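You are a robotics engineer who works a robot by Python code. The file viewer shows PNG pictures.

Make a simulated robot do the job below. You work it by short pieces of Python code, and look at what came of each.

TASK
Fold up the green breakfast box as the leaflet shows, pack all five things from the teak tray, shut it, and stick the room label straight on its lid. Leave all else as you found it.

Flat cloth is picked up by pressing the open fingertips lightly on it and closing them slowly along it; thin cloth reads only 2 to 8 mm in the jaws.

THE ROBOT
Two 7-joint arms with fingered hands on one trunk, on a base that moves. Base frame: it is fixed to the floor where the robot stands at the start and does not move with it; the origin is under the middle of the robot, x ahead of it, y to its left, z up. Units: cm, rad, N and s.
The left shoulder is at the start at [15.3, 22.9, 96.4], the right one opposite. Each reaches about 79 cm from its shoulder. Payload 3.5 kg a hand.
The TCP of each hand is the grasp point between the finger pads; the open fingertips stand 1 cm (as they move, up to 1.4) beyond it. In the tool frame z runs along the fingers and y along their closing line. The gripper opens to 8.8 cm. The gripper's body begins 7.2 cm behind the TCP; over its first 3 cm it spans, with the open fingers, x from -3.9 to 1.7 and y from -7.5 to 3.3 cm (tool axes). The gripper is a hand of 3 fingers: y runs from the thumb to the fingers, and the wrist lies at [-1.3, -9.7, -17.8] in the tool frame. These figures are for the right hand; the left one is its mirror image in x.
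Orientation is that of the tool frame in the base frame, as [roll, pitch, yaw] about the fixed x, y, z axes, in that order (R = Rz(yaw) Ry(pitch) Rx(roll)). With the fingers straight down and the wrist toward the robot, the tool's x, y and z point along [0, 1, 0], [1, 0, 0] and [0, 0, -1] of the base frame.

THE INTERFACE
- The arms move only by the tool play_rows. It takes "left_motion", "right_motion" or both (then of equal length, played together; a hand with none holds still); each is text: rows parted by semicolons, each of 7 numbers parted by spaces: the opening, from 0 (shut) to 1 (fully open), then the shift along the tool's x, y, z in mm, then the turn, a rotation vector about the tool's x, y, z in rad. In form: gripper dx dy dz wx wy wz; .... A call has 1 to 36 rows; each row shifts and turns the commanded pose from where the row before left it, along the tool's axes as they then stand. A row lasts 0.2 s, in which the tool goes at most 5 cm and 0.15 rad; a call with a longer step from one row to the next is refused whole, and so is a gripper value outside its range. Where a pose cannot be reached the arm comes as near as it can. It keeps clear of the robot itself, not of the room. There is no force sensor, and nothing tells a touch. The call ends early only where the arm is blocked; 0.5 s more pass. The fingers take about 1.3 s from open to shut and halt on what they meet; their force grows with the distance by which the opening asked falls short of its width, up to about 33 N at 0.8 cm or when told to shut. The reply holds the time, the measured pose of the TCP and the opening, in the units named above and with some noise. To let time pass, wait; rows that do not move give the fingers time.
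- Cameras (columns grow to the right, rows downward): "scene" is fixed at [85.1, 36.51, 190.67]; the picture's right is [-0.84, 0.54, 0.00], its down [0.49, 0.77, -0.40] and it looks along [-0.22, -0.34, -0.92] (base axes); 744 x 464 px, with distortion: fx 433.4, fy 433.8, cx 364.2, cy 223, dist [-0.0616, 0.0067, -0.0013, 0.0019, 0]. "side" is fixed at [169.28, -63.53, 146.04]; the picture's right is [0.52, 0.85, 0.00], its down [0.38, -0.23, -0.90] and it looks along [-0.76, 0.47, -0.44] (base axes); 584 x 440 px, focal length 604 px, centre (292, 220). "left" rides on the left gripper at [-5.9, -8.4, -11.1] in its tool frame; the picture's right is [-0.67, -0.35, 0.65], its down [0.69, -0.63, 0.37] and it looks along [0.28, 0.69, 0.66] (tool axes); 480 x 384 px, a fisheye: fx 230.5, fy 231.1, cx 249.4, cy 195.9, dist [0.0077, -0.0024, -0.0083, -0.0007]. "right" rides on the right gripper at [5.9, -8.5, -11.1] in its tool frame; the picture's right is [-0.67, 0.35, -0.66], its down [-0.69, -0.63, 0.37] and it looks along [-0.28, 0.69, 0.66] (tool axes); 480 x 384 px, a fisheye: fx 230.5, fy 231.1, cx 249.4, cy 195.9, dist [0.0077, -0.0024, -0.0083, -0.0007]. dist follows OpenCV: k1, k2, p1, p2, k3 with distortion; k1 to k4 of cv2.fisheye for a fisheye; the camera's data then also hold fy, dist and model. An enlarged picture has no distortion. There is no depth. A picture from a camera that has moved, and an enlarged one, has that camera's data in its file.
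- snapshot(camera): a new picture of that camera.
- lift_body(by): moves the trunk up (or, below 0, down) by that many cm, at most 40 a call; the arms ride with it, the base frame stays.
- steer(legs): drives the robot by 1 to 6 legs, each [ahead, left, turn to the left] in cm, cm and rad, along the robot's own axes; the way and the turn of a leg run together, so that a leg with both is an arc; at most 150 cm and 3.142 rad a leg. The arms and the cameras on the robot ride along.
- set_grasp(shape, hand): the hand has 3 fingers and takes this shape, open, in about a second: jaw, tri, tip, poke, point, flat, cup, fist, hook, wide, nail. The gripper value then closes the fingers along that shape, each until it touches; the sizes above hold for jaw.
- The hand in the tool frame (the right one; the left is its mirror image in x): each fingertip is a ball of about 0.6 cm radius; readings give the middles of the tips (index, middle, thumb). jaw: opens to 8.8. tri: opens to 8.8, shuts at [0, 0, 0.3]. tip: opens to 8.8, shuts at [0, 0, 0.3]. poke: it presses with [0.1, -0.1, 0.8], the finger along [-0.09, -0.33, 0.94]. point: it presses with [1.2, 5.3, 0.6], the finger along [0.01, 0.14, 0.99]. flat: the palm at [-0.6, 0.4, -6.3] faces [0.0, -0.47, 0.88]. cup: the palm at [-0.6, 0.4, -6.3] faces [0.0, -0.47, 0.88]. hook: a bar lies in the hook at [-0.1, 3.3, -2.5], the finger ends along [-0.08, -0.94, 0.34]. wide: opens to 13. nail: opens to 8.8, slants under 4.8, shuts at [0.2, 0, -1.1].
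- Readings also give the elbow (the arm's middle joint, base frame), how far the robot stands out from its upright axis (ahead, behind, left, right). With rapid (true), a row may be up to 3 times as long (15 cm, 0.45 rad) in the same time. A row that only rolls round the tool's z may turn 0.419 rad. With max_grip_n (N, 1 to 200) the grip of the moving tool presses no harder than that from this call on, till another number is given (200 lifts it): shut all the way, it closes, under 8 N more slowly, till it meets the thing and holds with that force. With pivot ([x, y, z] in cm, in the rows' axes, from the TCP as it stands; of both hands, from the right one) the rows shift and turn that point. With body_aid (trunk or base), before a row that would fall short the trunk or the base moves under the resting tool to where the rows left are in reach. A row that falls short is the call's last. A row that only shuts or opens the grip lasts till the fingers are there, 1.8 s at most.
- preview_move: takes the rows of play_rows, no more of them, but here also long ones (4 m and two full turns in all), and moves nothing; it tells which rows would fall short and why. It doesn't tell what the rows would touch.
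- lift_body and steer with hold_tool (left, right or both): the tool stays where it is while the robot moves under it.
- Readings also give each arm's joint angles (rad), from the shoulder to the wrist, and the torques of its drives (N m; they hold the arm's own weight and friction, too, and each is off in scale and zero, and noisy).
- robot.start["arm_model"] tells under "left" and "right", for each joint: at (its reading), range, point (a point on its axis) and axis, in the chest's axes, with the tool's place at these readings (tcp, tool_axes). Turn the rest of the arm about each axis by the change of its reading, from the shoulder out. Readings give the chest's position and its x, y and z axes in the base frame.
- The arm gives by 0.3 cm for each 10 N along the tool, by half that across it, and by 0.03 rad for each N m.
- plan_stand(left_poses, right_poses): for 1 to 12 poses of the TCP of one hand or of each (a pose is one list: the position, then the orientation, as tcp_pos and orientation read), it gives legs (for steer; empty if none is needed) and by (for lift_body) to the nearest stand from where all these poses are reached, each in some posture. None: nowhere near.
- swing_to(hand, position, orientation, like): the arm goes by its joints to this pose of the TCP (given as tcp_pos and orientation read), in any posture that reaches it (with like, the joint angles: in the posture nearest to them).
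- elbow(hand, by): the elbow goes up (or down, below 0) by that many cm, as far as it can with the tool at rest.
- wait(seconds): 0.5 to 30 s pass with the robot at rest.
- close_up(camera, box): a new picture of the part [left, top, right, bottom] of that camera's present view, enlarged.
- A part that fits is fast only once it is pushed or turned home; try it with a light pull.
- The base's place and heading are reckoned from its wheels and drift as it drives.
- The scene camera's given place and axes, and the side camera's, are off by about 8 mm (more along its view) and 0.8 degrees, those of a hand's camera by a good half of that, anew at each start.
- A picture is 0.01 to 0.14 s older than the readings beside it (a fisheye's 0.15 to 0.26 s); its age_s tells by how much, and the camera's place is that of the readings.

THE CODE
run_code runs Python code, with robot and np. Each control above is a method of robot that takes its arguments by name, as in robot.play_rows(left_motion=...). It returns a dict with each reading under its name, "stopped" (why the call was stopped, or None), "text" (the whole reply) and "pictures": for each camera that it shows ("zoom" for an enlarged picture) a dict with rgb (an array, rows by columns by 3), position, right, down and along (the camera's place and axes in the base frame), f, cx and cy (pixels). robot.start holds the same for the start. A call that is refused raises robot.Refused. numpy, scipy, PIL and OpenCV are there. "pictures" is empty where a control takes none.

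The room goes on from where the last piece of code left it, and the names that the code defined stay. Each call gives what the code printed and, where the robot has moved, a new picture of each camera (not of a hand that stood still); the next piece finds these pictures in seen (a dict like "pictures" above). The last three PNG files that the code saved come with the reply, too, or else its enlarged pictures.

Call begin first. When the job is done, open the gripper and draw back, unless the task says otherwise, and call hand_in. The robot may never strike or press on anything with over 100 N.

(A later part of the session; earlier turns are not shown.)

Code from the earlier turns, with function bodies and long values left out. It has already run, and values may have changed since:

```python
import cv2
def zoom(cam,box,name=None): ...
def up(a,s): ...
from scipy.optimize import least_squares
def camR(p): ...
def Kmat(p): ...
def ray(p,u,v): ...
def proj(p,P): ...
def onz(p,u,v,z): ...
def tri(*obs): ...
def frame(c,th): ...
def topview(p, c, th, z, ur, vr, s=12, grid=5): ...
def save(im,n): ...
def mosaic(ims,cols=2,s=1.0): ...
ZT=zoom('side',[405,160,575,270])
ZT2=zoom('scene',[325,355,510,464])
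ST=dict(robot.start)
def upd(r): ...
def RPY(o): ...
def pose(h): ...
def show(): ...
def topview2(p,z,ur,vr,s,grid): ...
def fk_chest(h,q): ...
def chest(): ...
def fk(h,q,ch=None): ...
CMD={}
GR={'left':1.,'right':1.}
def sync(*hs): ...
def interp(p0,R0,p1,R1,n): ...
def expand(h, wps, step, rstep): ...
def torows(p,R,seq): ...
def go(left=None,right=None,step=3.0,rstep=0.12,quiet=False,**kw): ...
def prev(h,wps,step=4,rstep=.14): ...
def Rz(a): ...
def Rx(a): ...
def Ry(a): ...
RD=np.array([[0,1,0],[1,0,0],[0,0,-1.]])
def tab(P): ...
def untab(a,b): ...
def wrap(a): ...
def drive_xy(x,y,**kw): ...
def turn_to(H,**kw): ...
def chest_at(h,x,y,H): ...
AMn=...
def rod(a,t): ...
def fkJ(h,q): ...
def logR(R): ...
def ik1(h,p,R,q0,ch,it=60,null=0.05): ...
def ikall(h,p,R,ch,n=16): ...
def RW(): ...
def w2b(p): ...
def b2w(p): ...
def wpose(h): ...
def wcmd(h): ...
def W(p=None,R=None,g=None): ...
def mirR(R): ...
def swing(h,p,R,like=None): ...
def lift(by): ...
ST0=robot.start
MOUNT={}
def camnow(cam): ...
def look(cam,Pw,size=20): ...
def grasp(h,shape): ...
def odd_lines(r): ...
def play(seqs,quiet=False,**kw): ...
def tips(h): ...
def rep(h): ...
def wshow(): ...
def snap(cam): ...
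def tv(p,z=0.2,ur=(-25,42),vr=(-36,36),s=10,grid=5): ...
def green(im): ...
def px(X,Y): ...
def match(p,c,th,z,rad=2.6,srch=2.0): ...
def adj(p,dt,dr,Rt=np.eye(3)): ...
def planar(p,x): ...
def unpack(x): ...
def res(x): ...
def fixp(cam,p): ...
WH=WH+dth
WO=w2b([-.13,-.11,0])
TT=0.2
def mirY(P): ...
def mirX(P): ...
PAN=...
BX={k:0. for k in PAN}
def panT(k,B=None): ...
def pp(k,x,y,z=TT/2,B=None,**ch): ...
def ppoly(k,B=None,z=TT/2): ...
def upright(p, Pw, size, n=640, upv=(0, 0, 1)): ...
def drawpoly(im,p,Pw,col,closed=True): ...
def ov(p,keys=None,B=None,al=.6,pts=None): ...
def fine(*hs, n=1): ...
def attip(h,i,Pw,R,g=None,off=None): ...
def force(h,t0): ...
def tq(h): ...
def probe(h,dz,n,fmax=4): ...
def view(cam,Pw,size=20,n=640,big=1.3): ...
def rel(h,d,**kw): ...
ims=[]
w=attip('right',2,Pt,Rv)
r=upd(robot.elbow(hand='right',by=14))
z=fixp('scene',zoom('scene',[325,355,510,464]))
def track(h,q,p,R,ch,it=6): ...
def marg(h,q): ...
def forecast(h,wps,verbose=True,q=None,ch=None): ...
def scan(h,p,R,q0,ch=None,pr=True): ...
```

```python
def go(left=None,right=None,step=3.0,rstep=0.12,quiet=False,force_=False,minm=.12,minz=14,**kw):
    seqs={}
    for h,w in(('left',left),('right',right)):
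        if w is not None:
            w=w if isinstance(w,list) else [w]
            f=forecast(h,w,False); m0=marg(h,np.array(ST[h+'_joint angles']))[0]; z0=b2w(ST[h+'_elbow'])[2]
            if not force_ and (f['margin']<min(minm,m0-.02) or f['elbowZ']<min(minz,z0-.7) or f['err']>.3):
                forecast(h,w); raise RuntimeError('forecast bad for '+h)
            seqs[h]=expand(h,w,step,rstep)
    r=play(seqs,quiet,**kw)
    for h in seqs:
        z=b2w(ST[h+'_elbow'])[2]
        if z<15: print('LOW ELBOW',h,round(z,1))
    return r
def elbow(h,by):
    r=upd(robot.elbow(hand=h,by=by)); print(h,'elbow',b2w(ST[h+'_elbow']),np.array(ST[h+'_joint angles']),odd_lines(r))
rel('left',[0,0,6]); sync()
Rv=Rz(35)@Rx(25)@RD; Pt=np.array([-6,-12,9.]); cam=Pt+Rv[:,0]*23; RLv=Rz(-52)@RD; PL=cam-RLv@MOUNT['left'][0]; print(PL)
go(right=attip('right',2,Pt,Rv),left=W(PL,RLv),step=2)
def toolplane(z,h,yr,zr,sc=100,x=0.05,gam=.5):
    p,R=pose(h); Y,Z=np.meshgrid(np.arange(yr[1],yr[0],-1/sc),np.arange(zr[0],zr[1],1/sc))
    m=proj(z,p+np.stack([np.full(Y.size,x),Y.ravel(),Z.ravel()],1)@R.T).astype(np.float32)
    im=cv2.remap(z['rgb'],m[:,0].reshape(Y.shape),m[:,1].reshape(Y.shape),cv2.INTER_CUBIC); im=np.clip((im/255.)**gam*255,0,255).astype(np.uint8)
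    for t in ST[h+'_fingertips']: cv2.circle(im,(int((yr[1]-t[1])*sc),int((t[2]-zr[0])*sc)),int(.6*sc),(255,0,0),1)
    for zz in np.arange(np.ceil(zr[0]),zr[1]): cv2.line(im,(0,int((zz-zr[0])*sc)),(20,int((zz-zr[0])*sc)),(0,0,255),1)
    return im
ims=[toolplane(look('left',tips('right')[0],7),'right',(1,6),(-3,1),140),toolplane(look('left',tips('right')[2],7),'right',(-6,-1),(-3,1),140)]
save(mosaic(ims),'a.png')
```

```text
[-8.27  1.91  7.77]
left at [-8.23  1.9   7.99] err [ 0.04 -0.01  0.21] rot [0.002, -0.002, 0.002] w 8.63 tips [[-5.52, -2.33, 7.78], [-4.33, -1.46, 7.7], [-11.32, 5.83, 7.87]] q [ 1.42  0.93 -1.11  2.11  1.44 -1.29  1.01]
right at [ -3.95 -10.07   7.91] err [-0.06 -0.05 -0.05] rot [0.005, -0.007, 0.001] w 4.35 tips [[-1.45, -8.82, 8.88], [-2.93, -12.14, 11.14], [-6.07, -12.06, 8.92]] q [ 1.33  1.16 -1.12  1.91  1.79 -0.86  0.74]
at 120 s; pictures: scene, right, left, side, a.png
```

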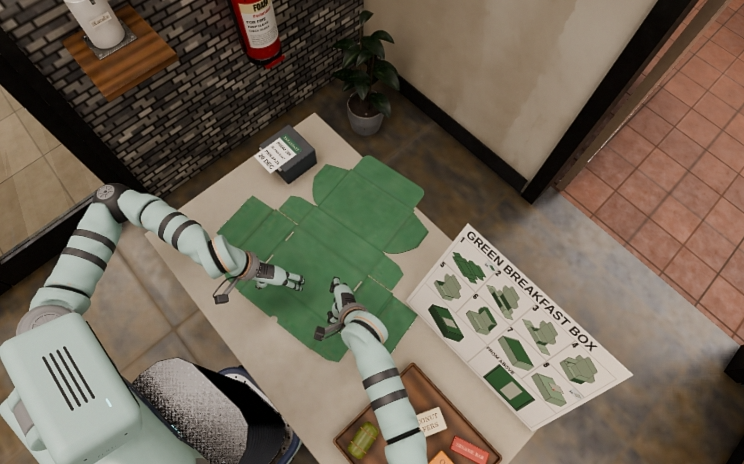

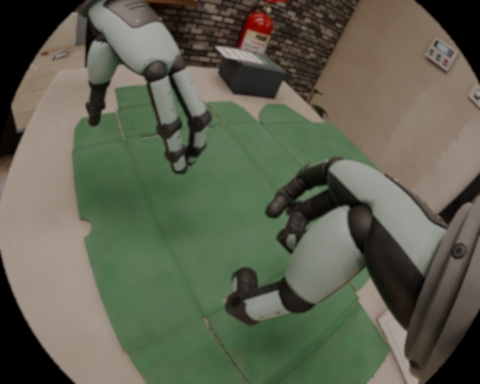

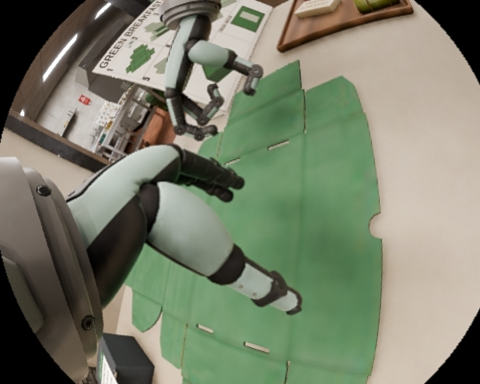

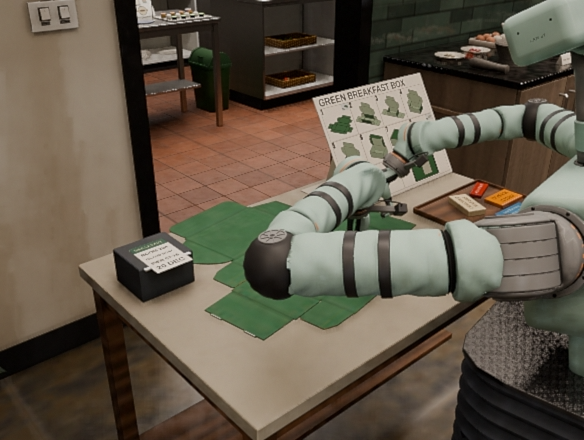

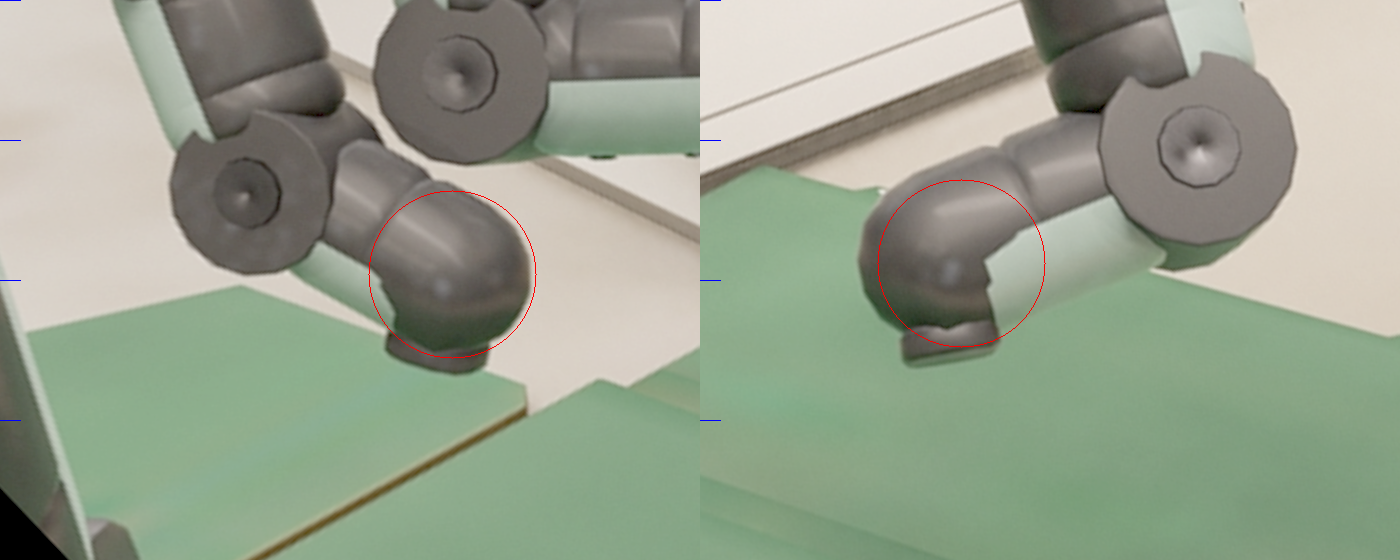

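```python
def samp(im,uv): return cv2.remap(im,uv[...,0].astype(np.float32),uv[...,1].astype(np.float32),cv2.INTER_LINEAR,borderValue=-1)
EDG={'f':[((-15.64,-11.5),(-15.64,-1.5)),((-15.64,1.5),(-15.64,11.5))],'t':[((38.45,-8),(38.45,8))]}
for S,sg in(('L',1),('R',-1)):
    EDG['i'+S]=[((-7.6,21.2*sg),(-7.33,28*sg)),((7.6,21.2*sg),(7.33,28*sg)),((-2.2,28.48*sg),(2.2,28.48*sg))]
    EDG['ef'+S]=[((-9,19.5*sg),(-13.5,19.5*sg)),((-15.15,17*sg),(-15.45,12.5*sg))]
    EDG['eb'+S]=[((9,19.5*sg),(13.5,19.5*sg))]
    EDG['d'+S]=[((23,18.1*sg),(27.8,18.1*sg)),((28.3,17.5*sg),(30.3,11.6*sg))]
def fitflat(pics,keys=None,par=('x','y','yaw'),rad=(2.0,1.0,.5),B=None):
    B=dict(B or BX); keys=keys or list(EDG)
    for rd in rad:
        ob=[]
        for p in pics:
            g=cv2.GaussianBlur(green(p['rgb']),(0,0),.8); br=p['rgb'].astype(np.float32).sum(-1)
            for k in keys:
                R,t=panT(k,B); cen=np.mean(PAN[k][3],0)
                for a,b in EDG[k]:
                    a=np.array(a);b=np.array(b); d=(b-a)/np.linalg.norm(b-a); n=np.array([d[1],-d[0]]); n*=np.sign(n@(a-cen))
                    for q in np.linspace(a,b,int(np.linalg.norm(b-a)/1.0)+1):
                        ss=np.linspace(-rd-.3,rd+.3,61); Q=np.c_[q+ss[:,None]*n,np.full(61,TT)]@R.T+t
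                        uv=proj(p,w2b(Q)); v=samp(g,uv[None])[0]; bb=samp(br,uv[None])[0]
                        if v.min()<0 or v[:4].mean()<.85 or v[-4:].mean()>.3 or bb[-4:].mean()<200: continue
                        i=np.where((v[:-1]>=.6)&(v[1:]<.6))[0]
                        if len(i)!=1: continue
                        i=i[0]; f=(v[i]-.6)/(v[i]-v[i+1]); ob.append((p,k,q,d,ray(p,*(uv[i]+(uv[i+1]-uv[i])*f))))
        def rs(x):
            Bq=dict(B,**dict(zip(par,x))); Ts={k:panT(k,Bq) for k in keys}; out=[]
            for p,k,q,d,(o,r_) in ob:
                R,t=Ts[k]; P=w2b(R@np.r_[q,TT]+t); D=RW()@R@np.r_[d,0]; n=np.cross(D,r_); out.append((P-o)@n/np.linalg.norm(n))
            return np.array(out)
        so=least_squares(rs,[B[k] for k in par],loss='cauchy',f_scale=.08); B.update(dict(zip(par,so.x)))
    print({k:round(float(B[k]),2) for k in par},'n',len(ob),'med',round(float(np.median(np.abs(so.fun))),3)); return B
def scn(Pw=(8,0,0),size=62): return look('scene',Pw,size)
z=scn(); BX=fitflat([z]); 
print(pp('f',-15.64,-5)); save(up(ov(z),1.6),'a.png')
```

```text
{'x': 0.88, 'y': 0.1, 'yaw': 0.95} n 93 med 0.028
[-14.67  -5.16   0.1 ]
at 120 s; pictures: a.png
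```

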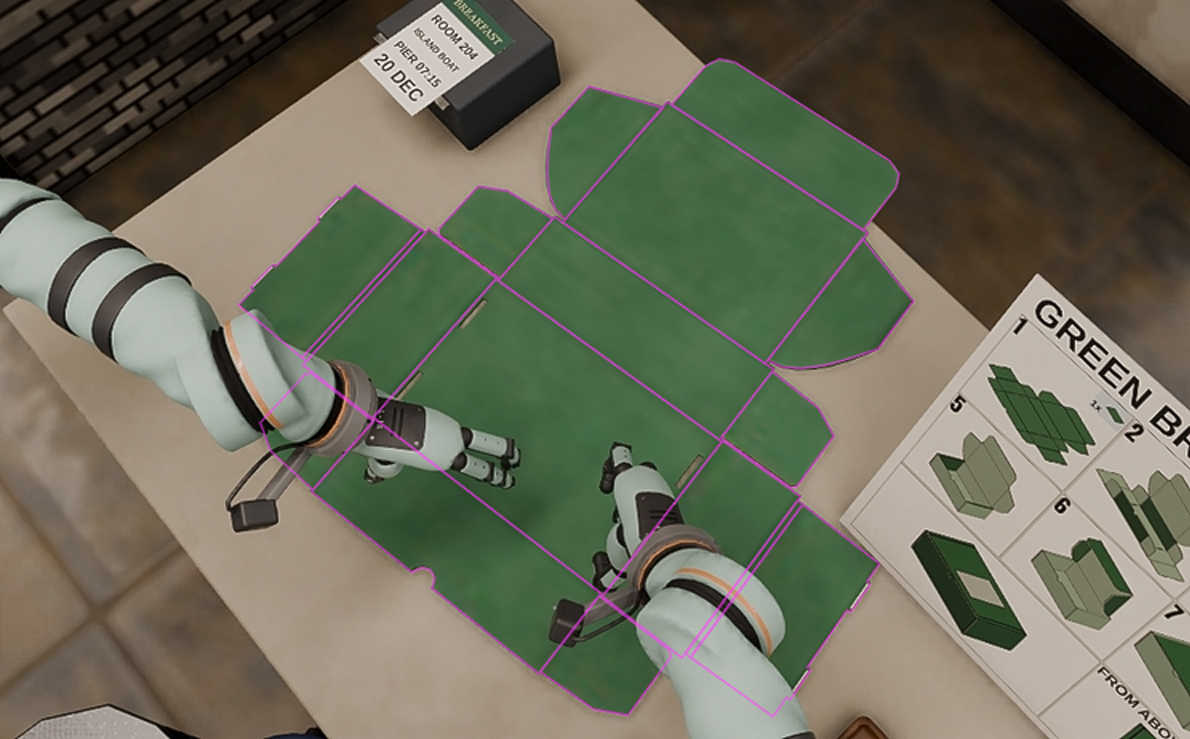

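```python
def press(h,F=10,dz=.15,n=12,skip=0):
    t0=tq(h)
    for i in range(n):
        rel(h,[0,0,-dz]); f=force(h,t0)
        if f[2]>F: break
    print(h,'press',f,'cmd z',round(wcmd(h)[0][2],2),'tips z',tips(h)[:,2]); return f
go(right=W((-8,-14,8)),quiet=True)
RH=Rz(-80)@Ry(1.2)@RD
go(left=[W((4,2,7),RH),W((4,2,1.6))],quiet=True,step=2); fine('left'); press('left',14)
RN=Rz(25)@Ry(-5)@RD; E=pp('f',-15.64,-4)
go(right=[attip('right',2,E+[-1.3,0,6],RN),attip('right',2,E+[-1.3,0,1.1],RN)],step=2,quiet=True); fine('right'); press('right',2,.12); wshow()
```

```text
left press [-0.6   1.18 14.48] cmd z 0.4 tips z [0.77 0.64 0.78]
right press [-0.79 -0.88  4.81] cmd z -0.39 tips z [1.   3.58 0.64]
left at [4.01 2.04 0.93] err [0.01 0.04 0.53] rot [-0.03, -0.011, 0.002] w 8.57 tips [[4.42, -2.97, 0.78], [5.77, -2.77, 0.64], [3.12, 6.96, 0.75]] q [ 1.33  0.64 -0.99  1.29  1.93 -1.22 -0.3 ]
   elbow [-17.71  32.24  19.12]
right at [-13.35  -3.07  -0.28] err [-0.07 -0.1   0.1 ] rot [-0.006, -0.004, 0.001] w 4.35 tips [[-10.95, -1.9, 1.0], [-13.68, -3.96, 3.58], [-15.96, -4.35, 0.64]] q [ 1.3   0.79 -1.38  2.29  0.93 -1.66  1.92]
   elbow [-19.94 -37.15  19.13]
at 134 s; pictures: scene, right, left, side
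```

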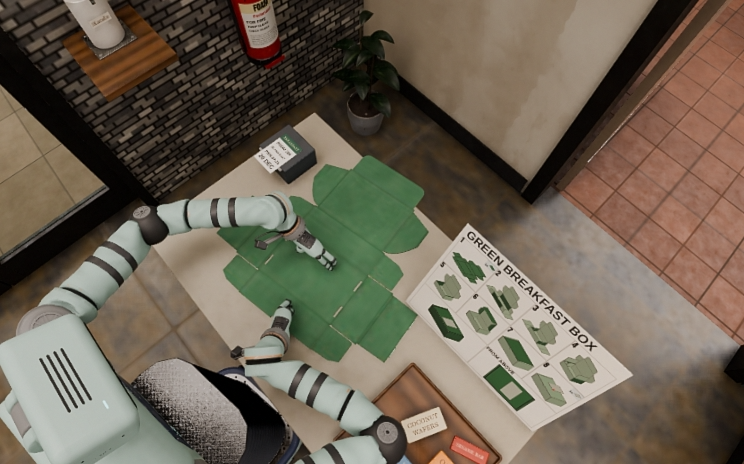

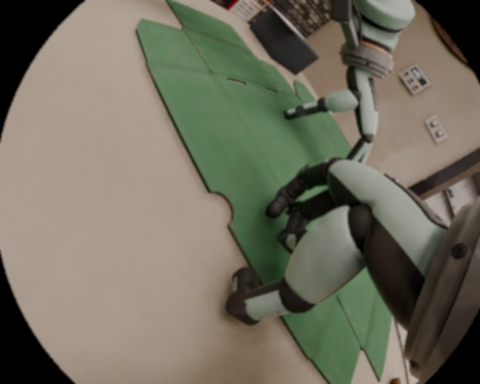

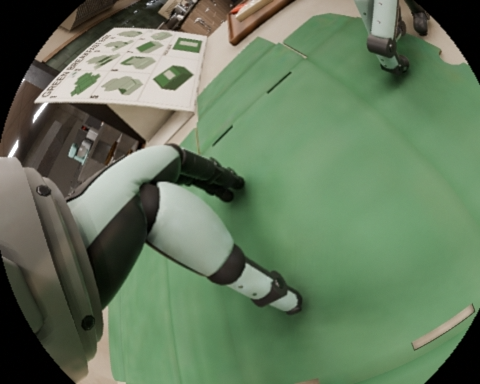

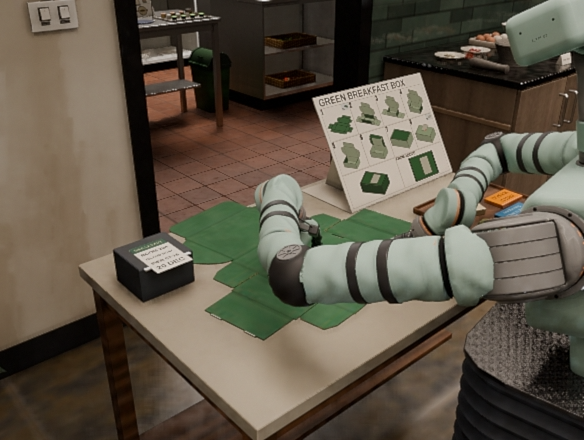

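```python
t0=tq('right'); ims=[]
def obs2(h='right',i=2,s1=7,s2=9):
    T=tips(h)[i]; o='left' if h=='right' else 'right'
    print('tips',np.round(tips(h),2).tolist(),'F',force(h,t0),'w',ST[h+'_gripper_width']); ims.append(view(h,T,s1,480)['rgb']); ims.append(view(o,T,s2,480)['rgb'])
go(right=W(g=0),quiet=True,max_grip_n=8); obs2()
for i in range(3):
    rel('right',[.05,0,.6],step=.3); obs2()
save(mosaic(ims[0::2]+ims[1::2],4,.8),'a.png')
```

```text
tips [[-12.38, -2.4, 0.82], [-13.51, -4.0, 3.49], [-15.33, -3.93, 0.61]] F [ 2.03  0.37 -0.44] w 2.07
tips [[-14.15, -2.76, 1.46], [-13.9, -3.9, 4.81], [-14.93, -3.25, 1.06]] F [-5.73  2.17 -6.92] w 0.01
tips [[-14.15, -2.75, 1.98], [-13.7, -3.83, 5.48], [-14.97, -3.23, 1.64]] F [-6.01  2.87 -6.82] w 0.01
tips [[-13.41, -2.78, 2.59], [-13.26, -3.98, 6.13], [-14.05, -3.41, 2.35]] F [ 1.17  1.66 -5.6 ] w 0.01
at 139 s; pictures: scene, right, side, a.png
```

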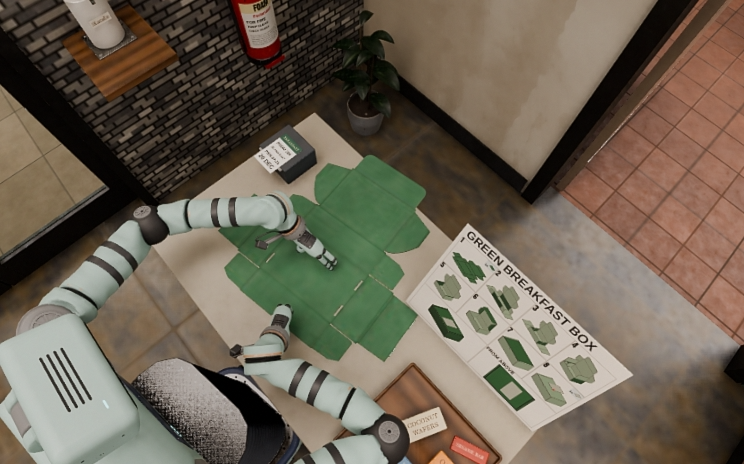

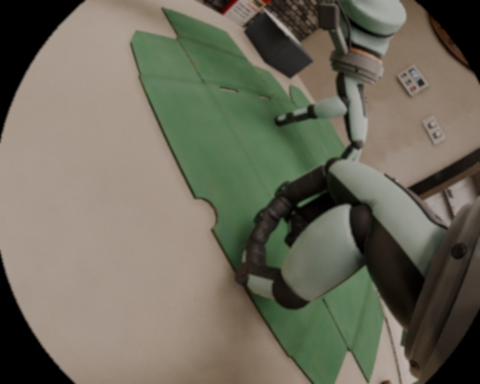

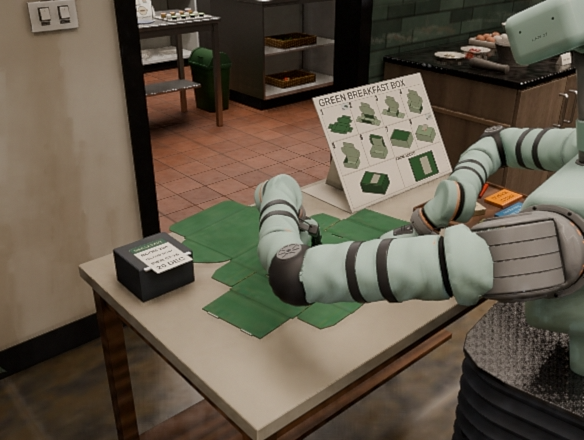

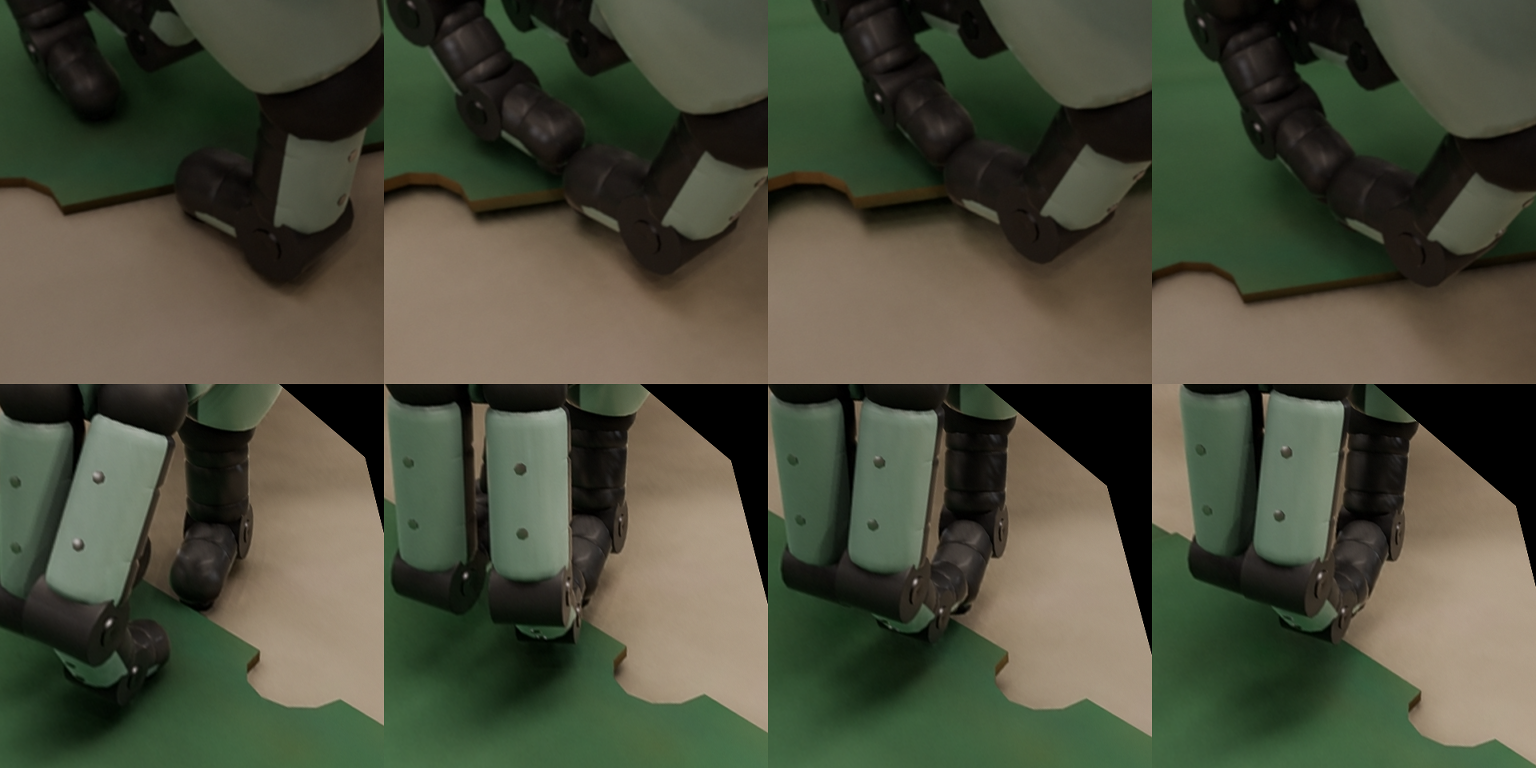

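```python
rel('right',[0,0,3]); go(right=W(g=.5),quiet=True,max_grip_n=200); print(ST['right_fingertips'])
for a in(3,10,18,28):
    R=Rz(50)@Ry(a)@RD
    go(right=attip('right',0,(-8,-9,2.2),R),quiet=True,step=2); fine('right'); go(right=attip('right',0,(-8,-9,1.25),R),quiet=True)
    f=press('right',2.5,.1); zs=[]
    for k in range(3): snap('right'); zs.append(tips('right')[0,2])
    print(a,np.mean(zs).round(2),ST['right_fingertips'][0]); rel('right',[0,0,1.5])
```

```text
[[0.0, 2.81, -1.0], [-0.68, -0.42, -4.07], [0.11, -2.9, -1.04]]
right press [2.61 1.51 4.19] cmd z -0.4 tips z [0.78 3.92 1.19]
3 0.78 [-0.03, 2.76, -1.08]
right press [-0.32 -1.59  2.71] cmd z 0.25 tips z [0.69 4.17 1.81]
10 0.69 [-0.04, 2.8, -1.1]
right press [0.21 0.88 2.85] cmd z 0.51 tips z [0.74 4.55 2.62]
18 0.74 [0.09, 2.8, -1.1]
right press [0.67 0.63 3.85] cmd z 1.08 tips z [0.86 4.94 3.57]
28 0.86 [-0.01, 2.73, -1.11]
at 166 s; pictures: scene, right, side
```

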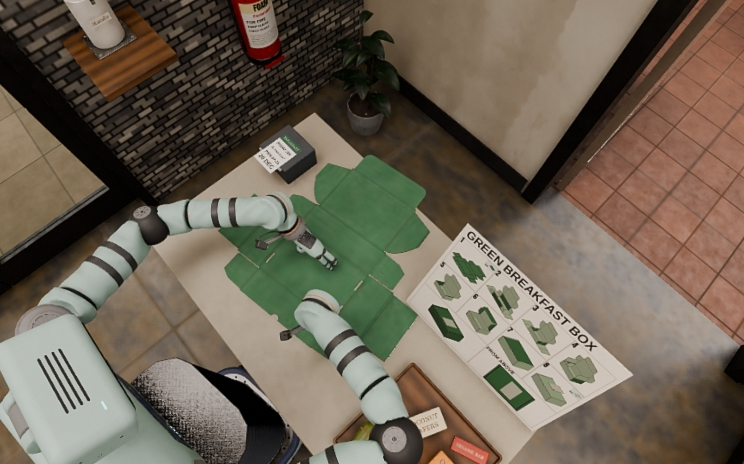

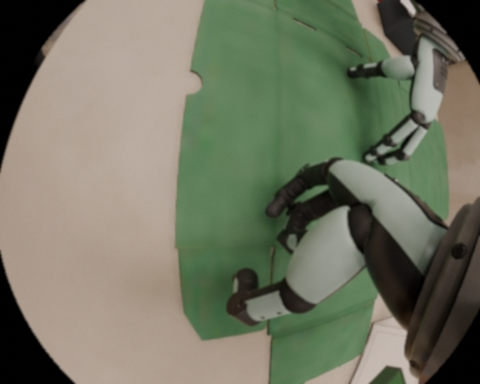

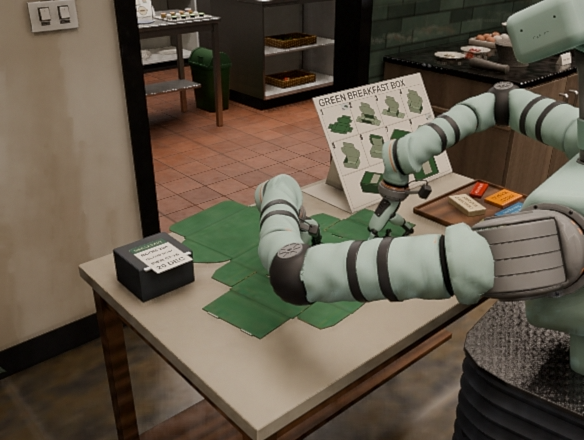

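```python
RI=Rz(175)@Ry(28)@RD
E=pp('f',-15.64,-4)
w=[attip('right',0,(-12,-9,8),Rz(90)@Ry(28)@RD),attip('right',0,E+[-2,0,6],RI),attip('right',0,E+[-1.8,0,1.4],RI)]
forecast('right',w); print(prev('right',w))
```

```text
right {'margin': 0.52, 'joint': 4.0, 'row': 5.0, 'n': 21.0, 'elbowZ': 23.6, 'err': 0.0, 'sv': 12.0} end q [ 1.5   0.64 -1.28  1.89  2.13 -1.86 -0.93] elbow [-17.01 -31.65  23.58]
every row is in reach
right fingertips at the last pose, as now bent (base frame): [[90.0, 6.2, 81.6], [88.9, 5.2, 85.7], [85.3, 4.9, 84.4]]
at 166 s; pictures: scene, side
```

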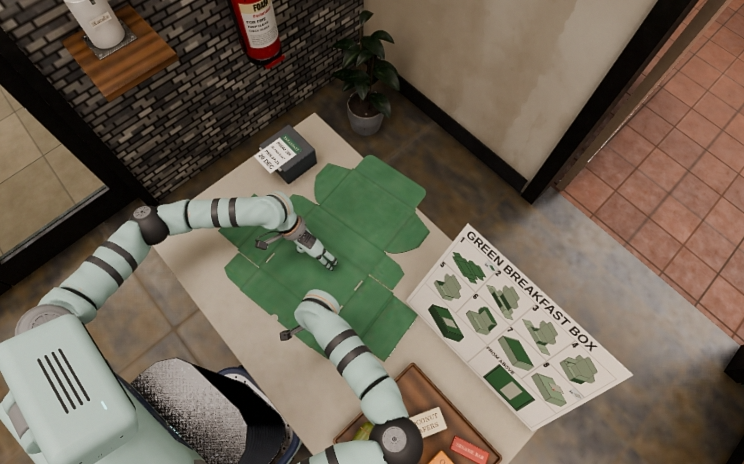

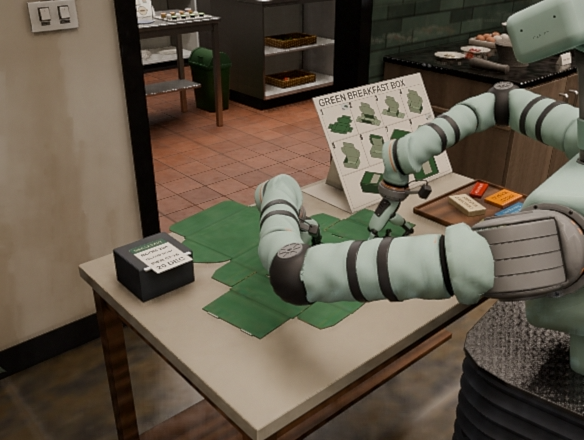

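```python
go(right=w[:2],step=2.5,quiet=True)
z=scn(); BX=fitflat([z,fixp('right',snap('right'))]); E=pp('f',-15.64,-4); print(E)
RI=Rz(180+BX['yaw'])@Ry(28)@RD
go(right=attip('right',0,E+[-1.6,0,1.4],RI),quiet=True); fine('right'); press('right',2.5,.1); wshow()
t0=tq('right'); ims=[]
for i in range(4):
    rel('right',[.5,0,0],step=.3); obs2('right',0,7,8)
save(mosaic(ims[0::2]+ims[1::2],4,.8),'a.png')
```

```text
{'x': 1.31, 'y': 0.14, 'yaw': 0.3} n 103 med 0.028
[-14.3   -3.94   0.1 ]
right press [-1.02 -1.49  4.02] cmd z 0.75 tips z [0.62 4.7  3.35]
left at [4.06 1.97 1.  ] err [ 0.06 -0.03  0.6 ] rot [-0.031, -0.012, 0.004] w 8.64 tips [[4.48, -3.04, 0.85], [5.84, -2.81, 0.69], [3.17, 6.88, 0.82]] q [ 1.33  0.63 -0.99  1.28  1.92 -1.21 -0.3 ]
   elbow [-17.83  31.64  19.21]
right at [-12.97  -4.01   0.9 ] err [-0.01 -0.07  0.14] rot [0.007, 0.003, 0.0] w 4.37 tips [[-15.85, -4.14, 0.62], [-14.5, -3.37, 4.7], [-10.94, -3.99, 3.35]] q [ 1.49  0.62 -1.29  1.87  2.11 -1.85 -1.03]
   elbow [-17.06 -31.31  23.07]
tips [[-15.56, -4.12, 0.55], [-14.09, -3.41, 4.66], [-10.53, -4.03, 3.3]] F [-1.24  1.23 -0.85] w 4.44
tips [[-15.08, -4.04, 0.64], [-13.6, -3.33, 4.74], [-10.05, -3.95, 3.38]] F [-1.4   0.94 -0.59] w 4.44
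tips [[-15.06, -4.01, 0.33], [-13.4, -3.33, 4.55], [-9.85, -3.96, 3.19]] F [-5.72  1.42  0.07] w 4.56
tips [[-14.84, -4.04, 0.41], [-13.02, -3.39, 4.77], [-9.47, -4.0, 3.37]] F [-14.24  -1.59   4.3 ] w 4.61
at 180 s; pictures: scene, right, side, a.png
```

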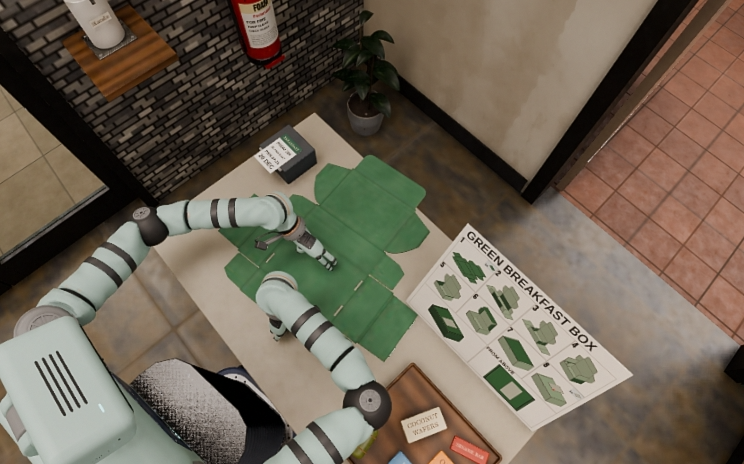

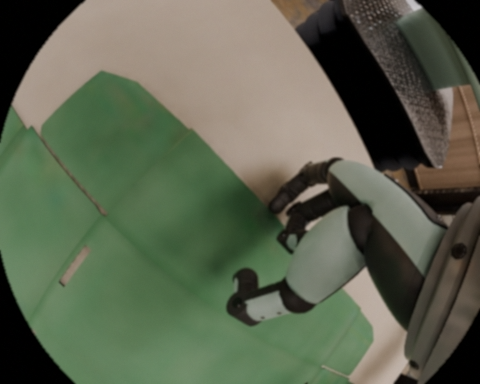

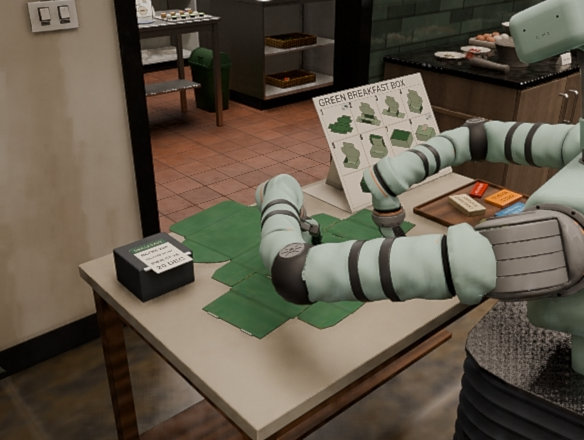

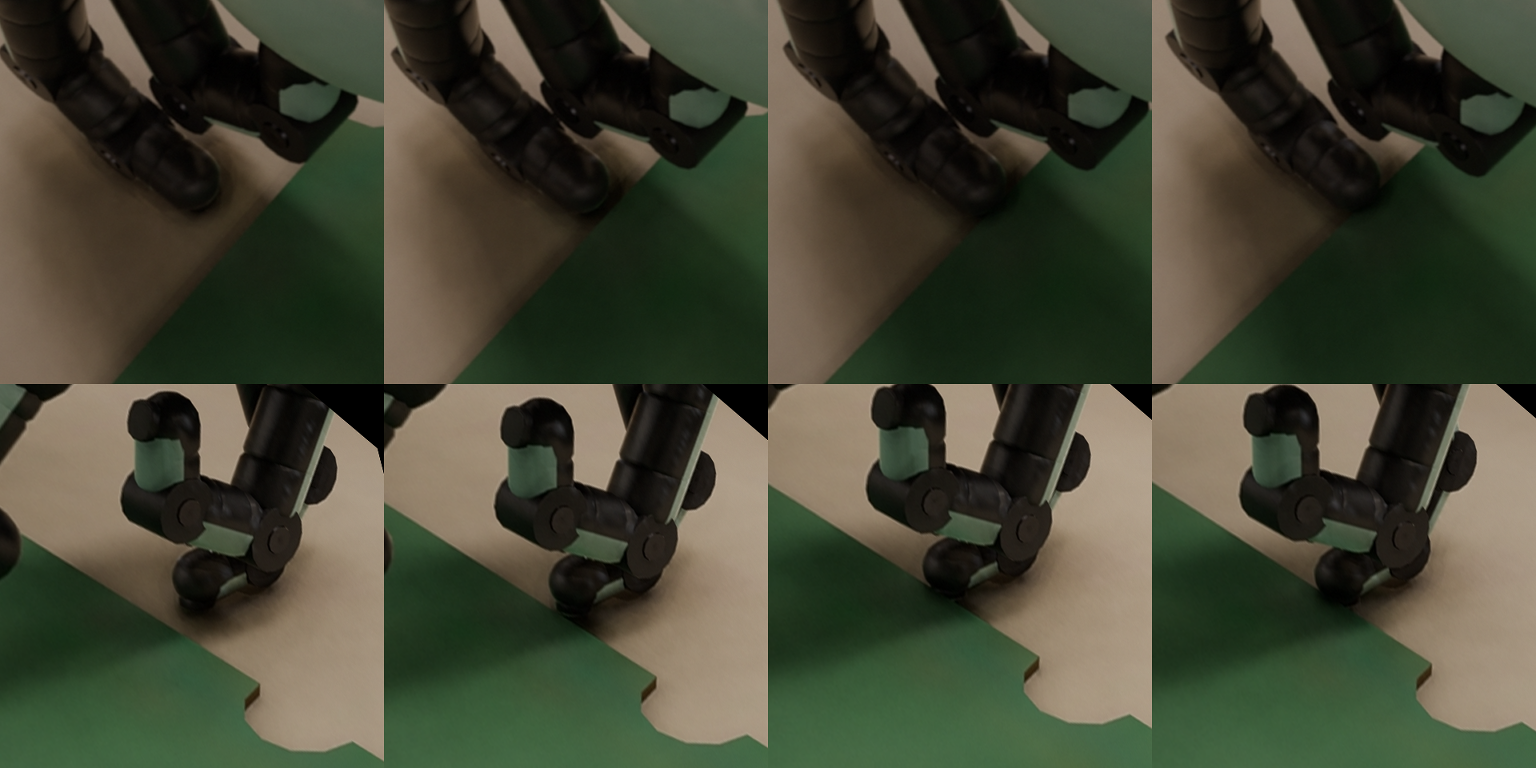

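```python
ims=[]; p0,R0=wcmd('right')
for a in(4,9,15,22):
    d=pp('f',-15.64,-4,f=a)-pp('f',-15.64,-4,f=0)
    go(right=W(p0+d+[0,0,.1]),step=.3,quiet=True); obs2('right',0,8,10)
save(mosaic(ims[0::2]+ims[1::2],4,.8),'a.png')
```

```text
tips [[-14.29, -3.81, 0.8], [-12.74, -3.2, 5.13], [-9.18, -3.81, 3.77]] F [-10.03   4.41  -6.86] w 4.66
tips [[-14.07, -4.0, 1.59], [-12.73, -3.32, 5.74], [-9.17, -3.94, 4.38]] F [-8.85  3.54 -6.18] w 4.28
tips [[-13.83, -4.03, 2.54], [-12.38, -3.41, 6.7], [-8.81, -4.03, 5.37]] F [ 1.13  2.09 -4.9 ] w 4.37
tips [[-13.38, -4.12, 3.41], [-11.93, -3.5, 7.57], [-8.36, -4.12, 6.24]] F [ 1.02  1.92 -4.88] w 4.37
at 185 s; pictures: scene, right, side, a.png
```

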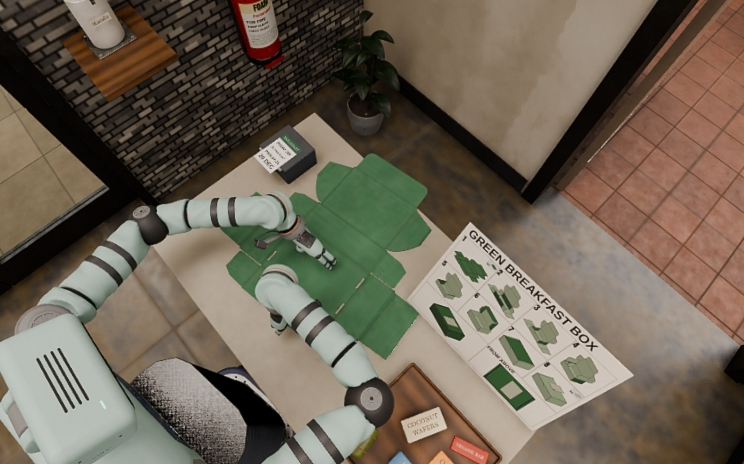

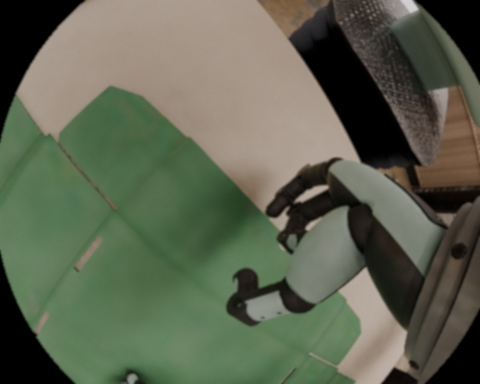

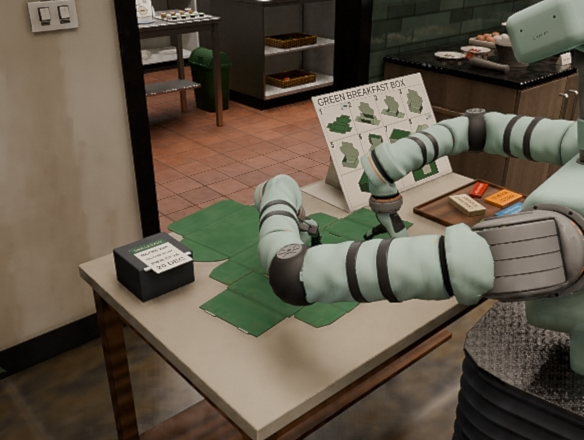

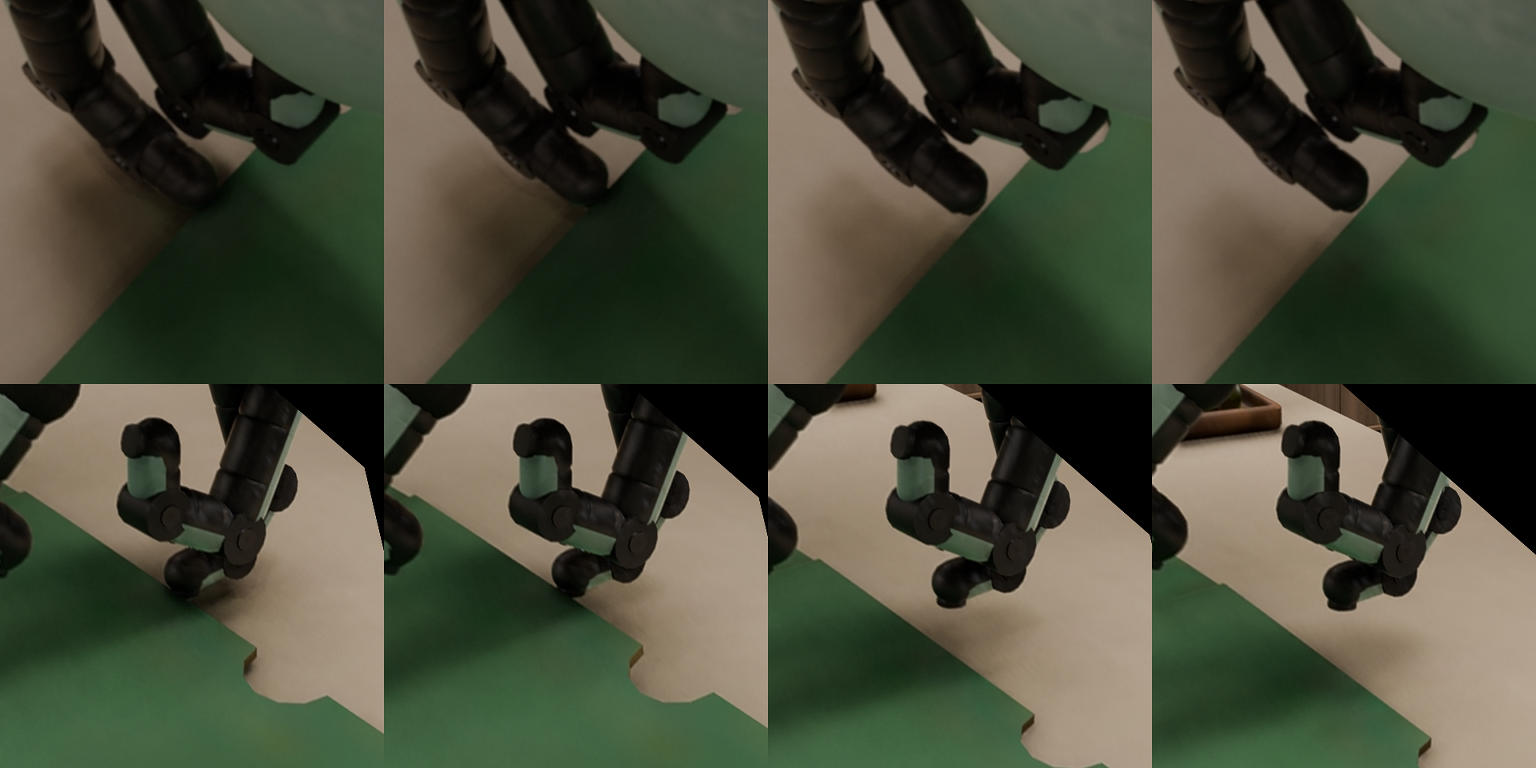

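```python
go(right=[W(wcmd('right')[0]+[0,0,6]),W((-14,-24,14),Rz(90)@Ry(15)@RD)],quiet=True)
s_=fixp('scene',snap('scene')); BX=fitflat([scn()])
S00=fixp('scene',dict(ST0['pictures']['scene']))
save(mosaic([tv(p,0,(-45,45),(-66,48),7,10) for p in(S00,s_)],2),'a.png')
d0=fixp('side',dict(ST0['pictures']['side']))
TB=[b2w(onz(S00,145,234,WO[2])),b2w(onz(S00,316,113,WO[2])),b2w(onz(d0,257,434,WO[2])),b2w(onz(d0,584,218,WO[2])),b2w(onz(S00,319,463,WO[2]))]; print(np.array(TB))
print(b2w([*ST['robot x, y, heading'][:2],0]),np.degrees(wrap(ST['robot x, y, heading'][2]-WH)))
```

```text
{'x': 1.99, 'y': 0.16, 'yaw': 0.09} n 92 med 0.027
[[-19.52  44.13   0.  ]
 [ 41.09  33.05   0.  ]
 [-20.29  45.18   0.  ]
 [-36.39 -58.08   0.  ]
 [-32.77 -30.08   0.  ]]
[-55.14  -0.03 -80.15] -0.7029147126617761
at 189 s; pictures: scene, right, side, a.png
```

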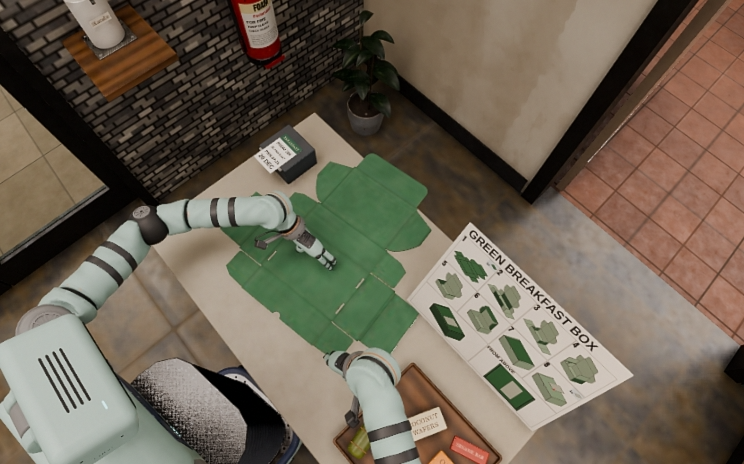

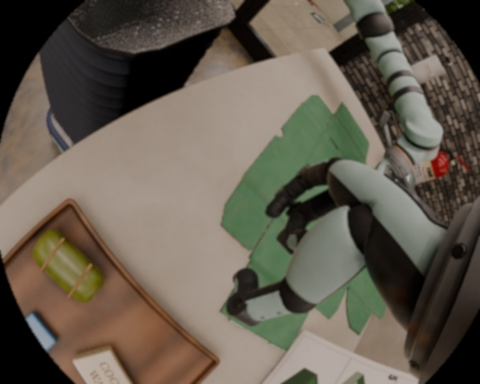

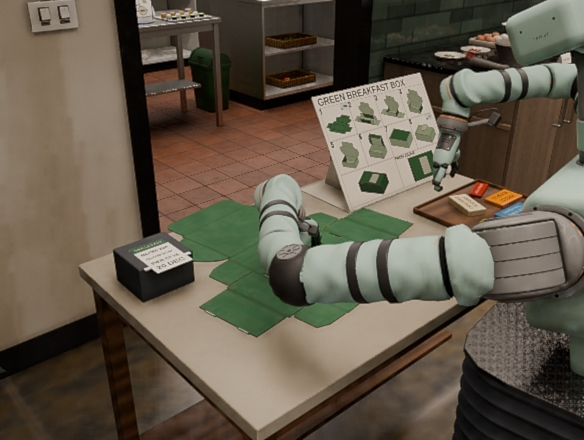

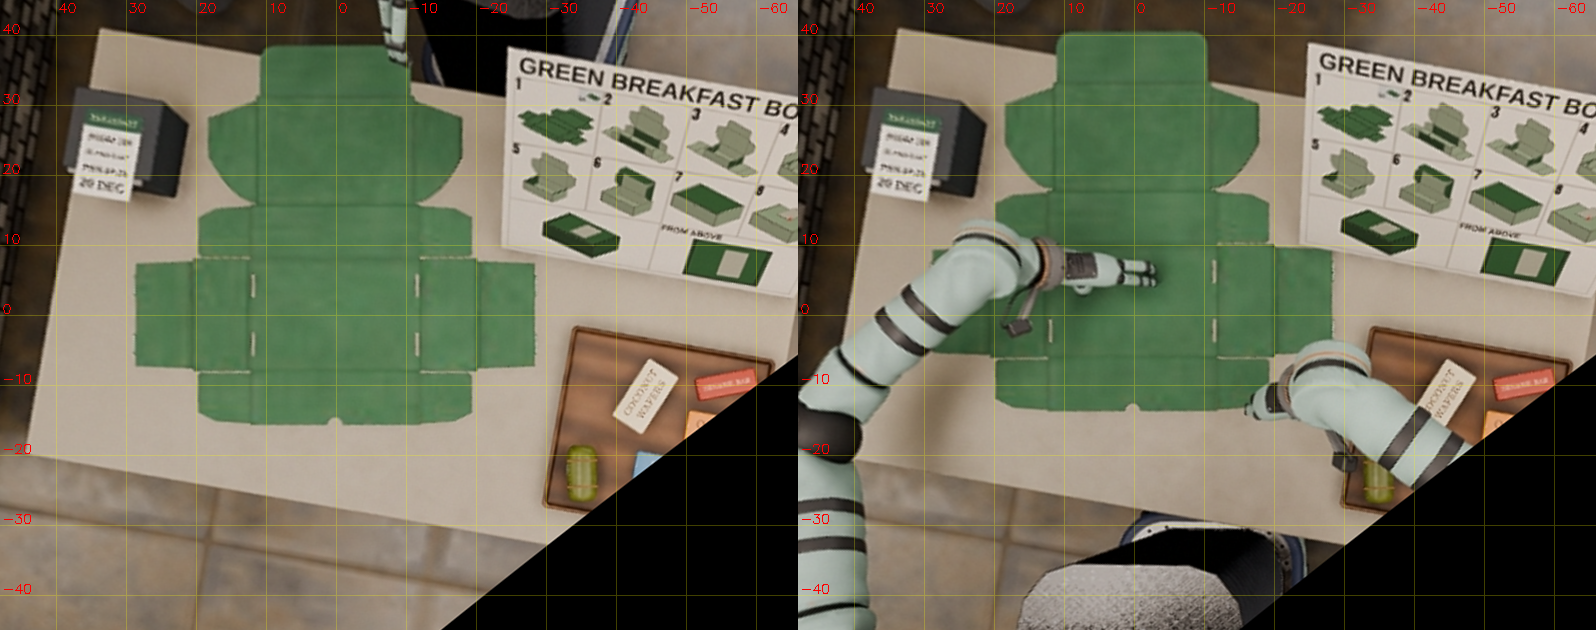

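```python
rel('left',[0,0,3]); sync('left'); grasp('right','jaw'); sync('right')
RHl=Rz(-80)@Ry(-1)@RD; RHr=mirR(RHl)
go(left=[W((5,12,3),RHl),W((5,12,1.6))],right=[W((5,-12,6),RHr),W((5,-12,1.6))],quiet=True,step=2.5); fine('left','right')
press('left',4.5,.12); press('right',4.5,.12)
def drag(dx,dy,dyaw,hands=('left','right'),step=1.0,n=None):
    c=np.array([BX['x'],BX['y'],0]); n=n or max(1,int(np.ceil(abs(dyaw)/4))); a={}
    for h in hands:
        p,R=wcmd(h); a[h]=[W(c+Rz(dyaw*k/n)@(p-c)+np.array([dx,dy,0])*k/n,Rz(dyaw*k/n)@R) for k in range(1,n+1)]
    N=int(np.ceil(max(np.hypot(dx,dy),abs(dyaw)*.3)/step)); seqs={}
    for h in hands:
        p,R=wcmd(h); seqs[h]=[(w2b(c+Rz(dyaw*k/N)@(p-c)+np.array([dx,dy,0])*k/N),RW()@Rz(dyaw*k/N)@R,GR[h]) for k in range(1,N+1)]
        f=forecast(h,a[h],False); assert f['margin']>.1 and f['elbowZ']>13,f
    play(seqs,True); BX.update(x=BX['x']+dx,y=BX['y']+dy,yaw=BX['yaw']+dyaw)
drag(-4,1,-1); print(BX['x'],BX['y'],BX['yaw']); BX=fitflat([scn((3,0,0))],rad=(4,2,1,.5)); wshow()
```

```text
right jaw [[0.42, 5.01, 0.21], [-0.96, 4.45, 0.35], [0.1, -4.95, 0.1]] 7.71
left press [-0.11  0.18  4.9 ] cmd z 0.76 tips z [0.86 0.77 0.75]
right press [1.12 0.28 6.01] cmd z 0.76 tips z [0.91 0.87 0.87]
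-2.0068056335011466 1.1592558878490822 -0.9062448037526755
{'x': 1.97, 'y': 0.15, 'yaw': 0.11} n 99 med 0.031
left at [ 1.26 12.8   0.95] err [ 0.06 -0.15  0.19] rot [-0.003, -0.005, 0.009] w 7.56 tips [[1.61, 7.79, 0.85], [3.01, 7.95, 0.79], [0.45, 17.33, 0.79]] q [ 1.17  0.93 -0.91  1.52  2.05 -1.24 -0.4 ]
   elbow [-22.02  40.83  19.16]
right at [  0.76 -11.08   0.93] err [-0.02 -0.03  0.17] rot [0.008, -0.006, 0.001] w 7.89 tips [[1.21, -6.15, 0.76], [2.62, -6.31, 0.73], [-0.23, -15.79, 0.61]] q [ 1.35  0.94 -1.19  1.52  2.1  -1.02 -0.44]
   elbow [-20.94 -40.51  22.99]
at 205 s; pictures: scene, right, left, side, 322_zoom.png
```

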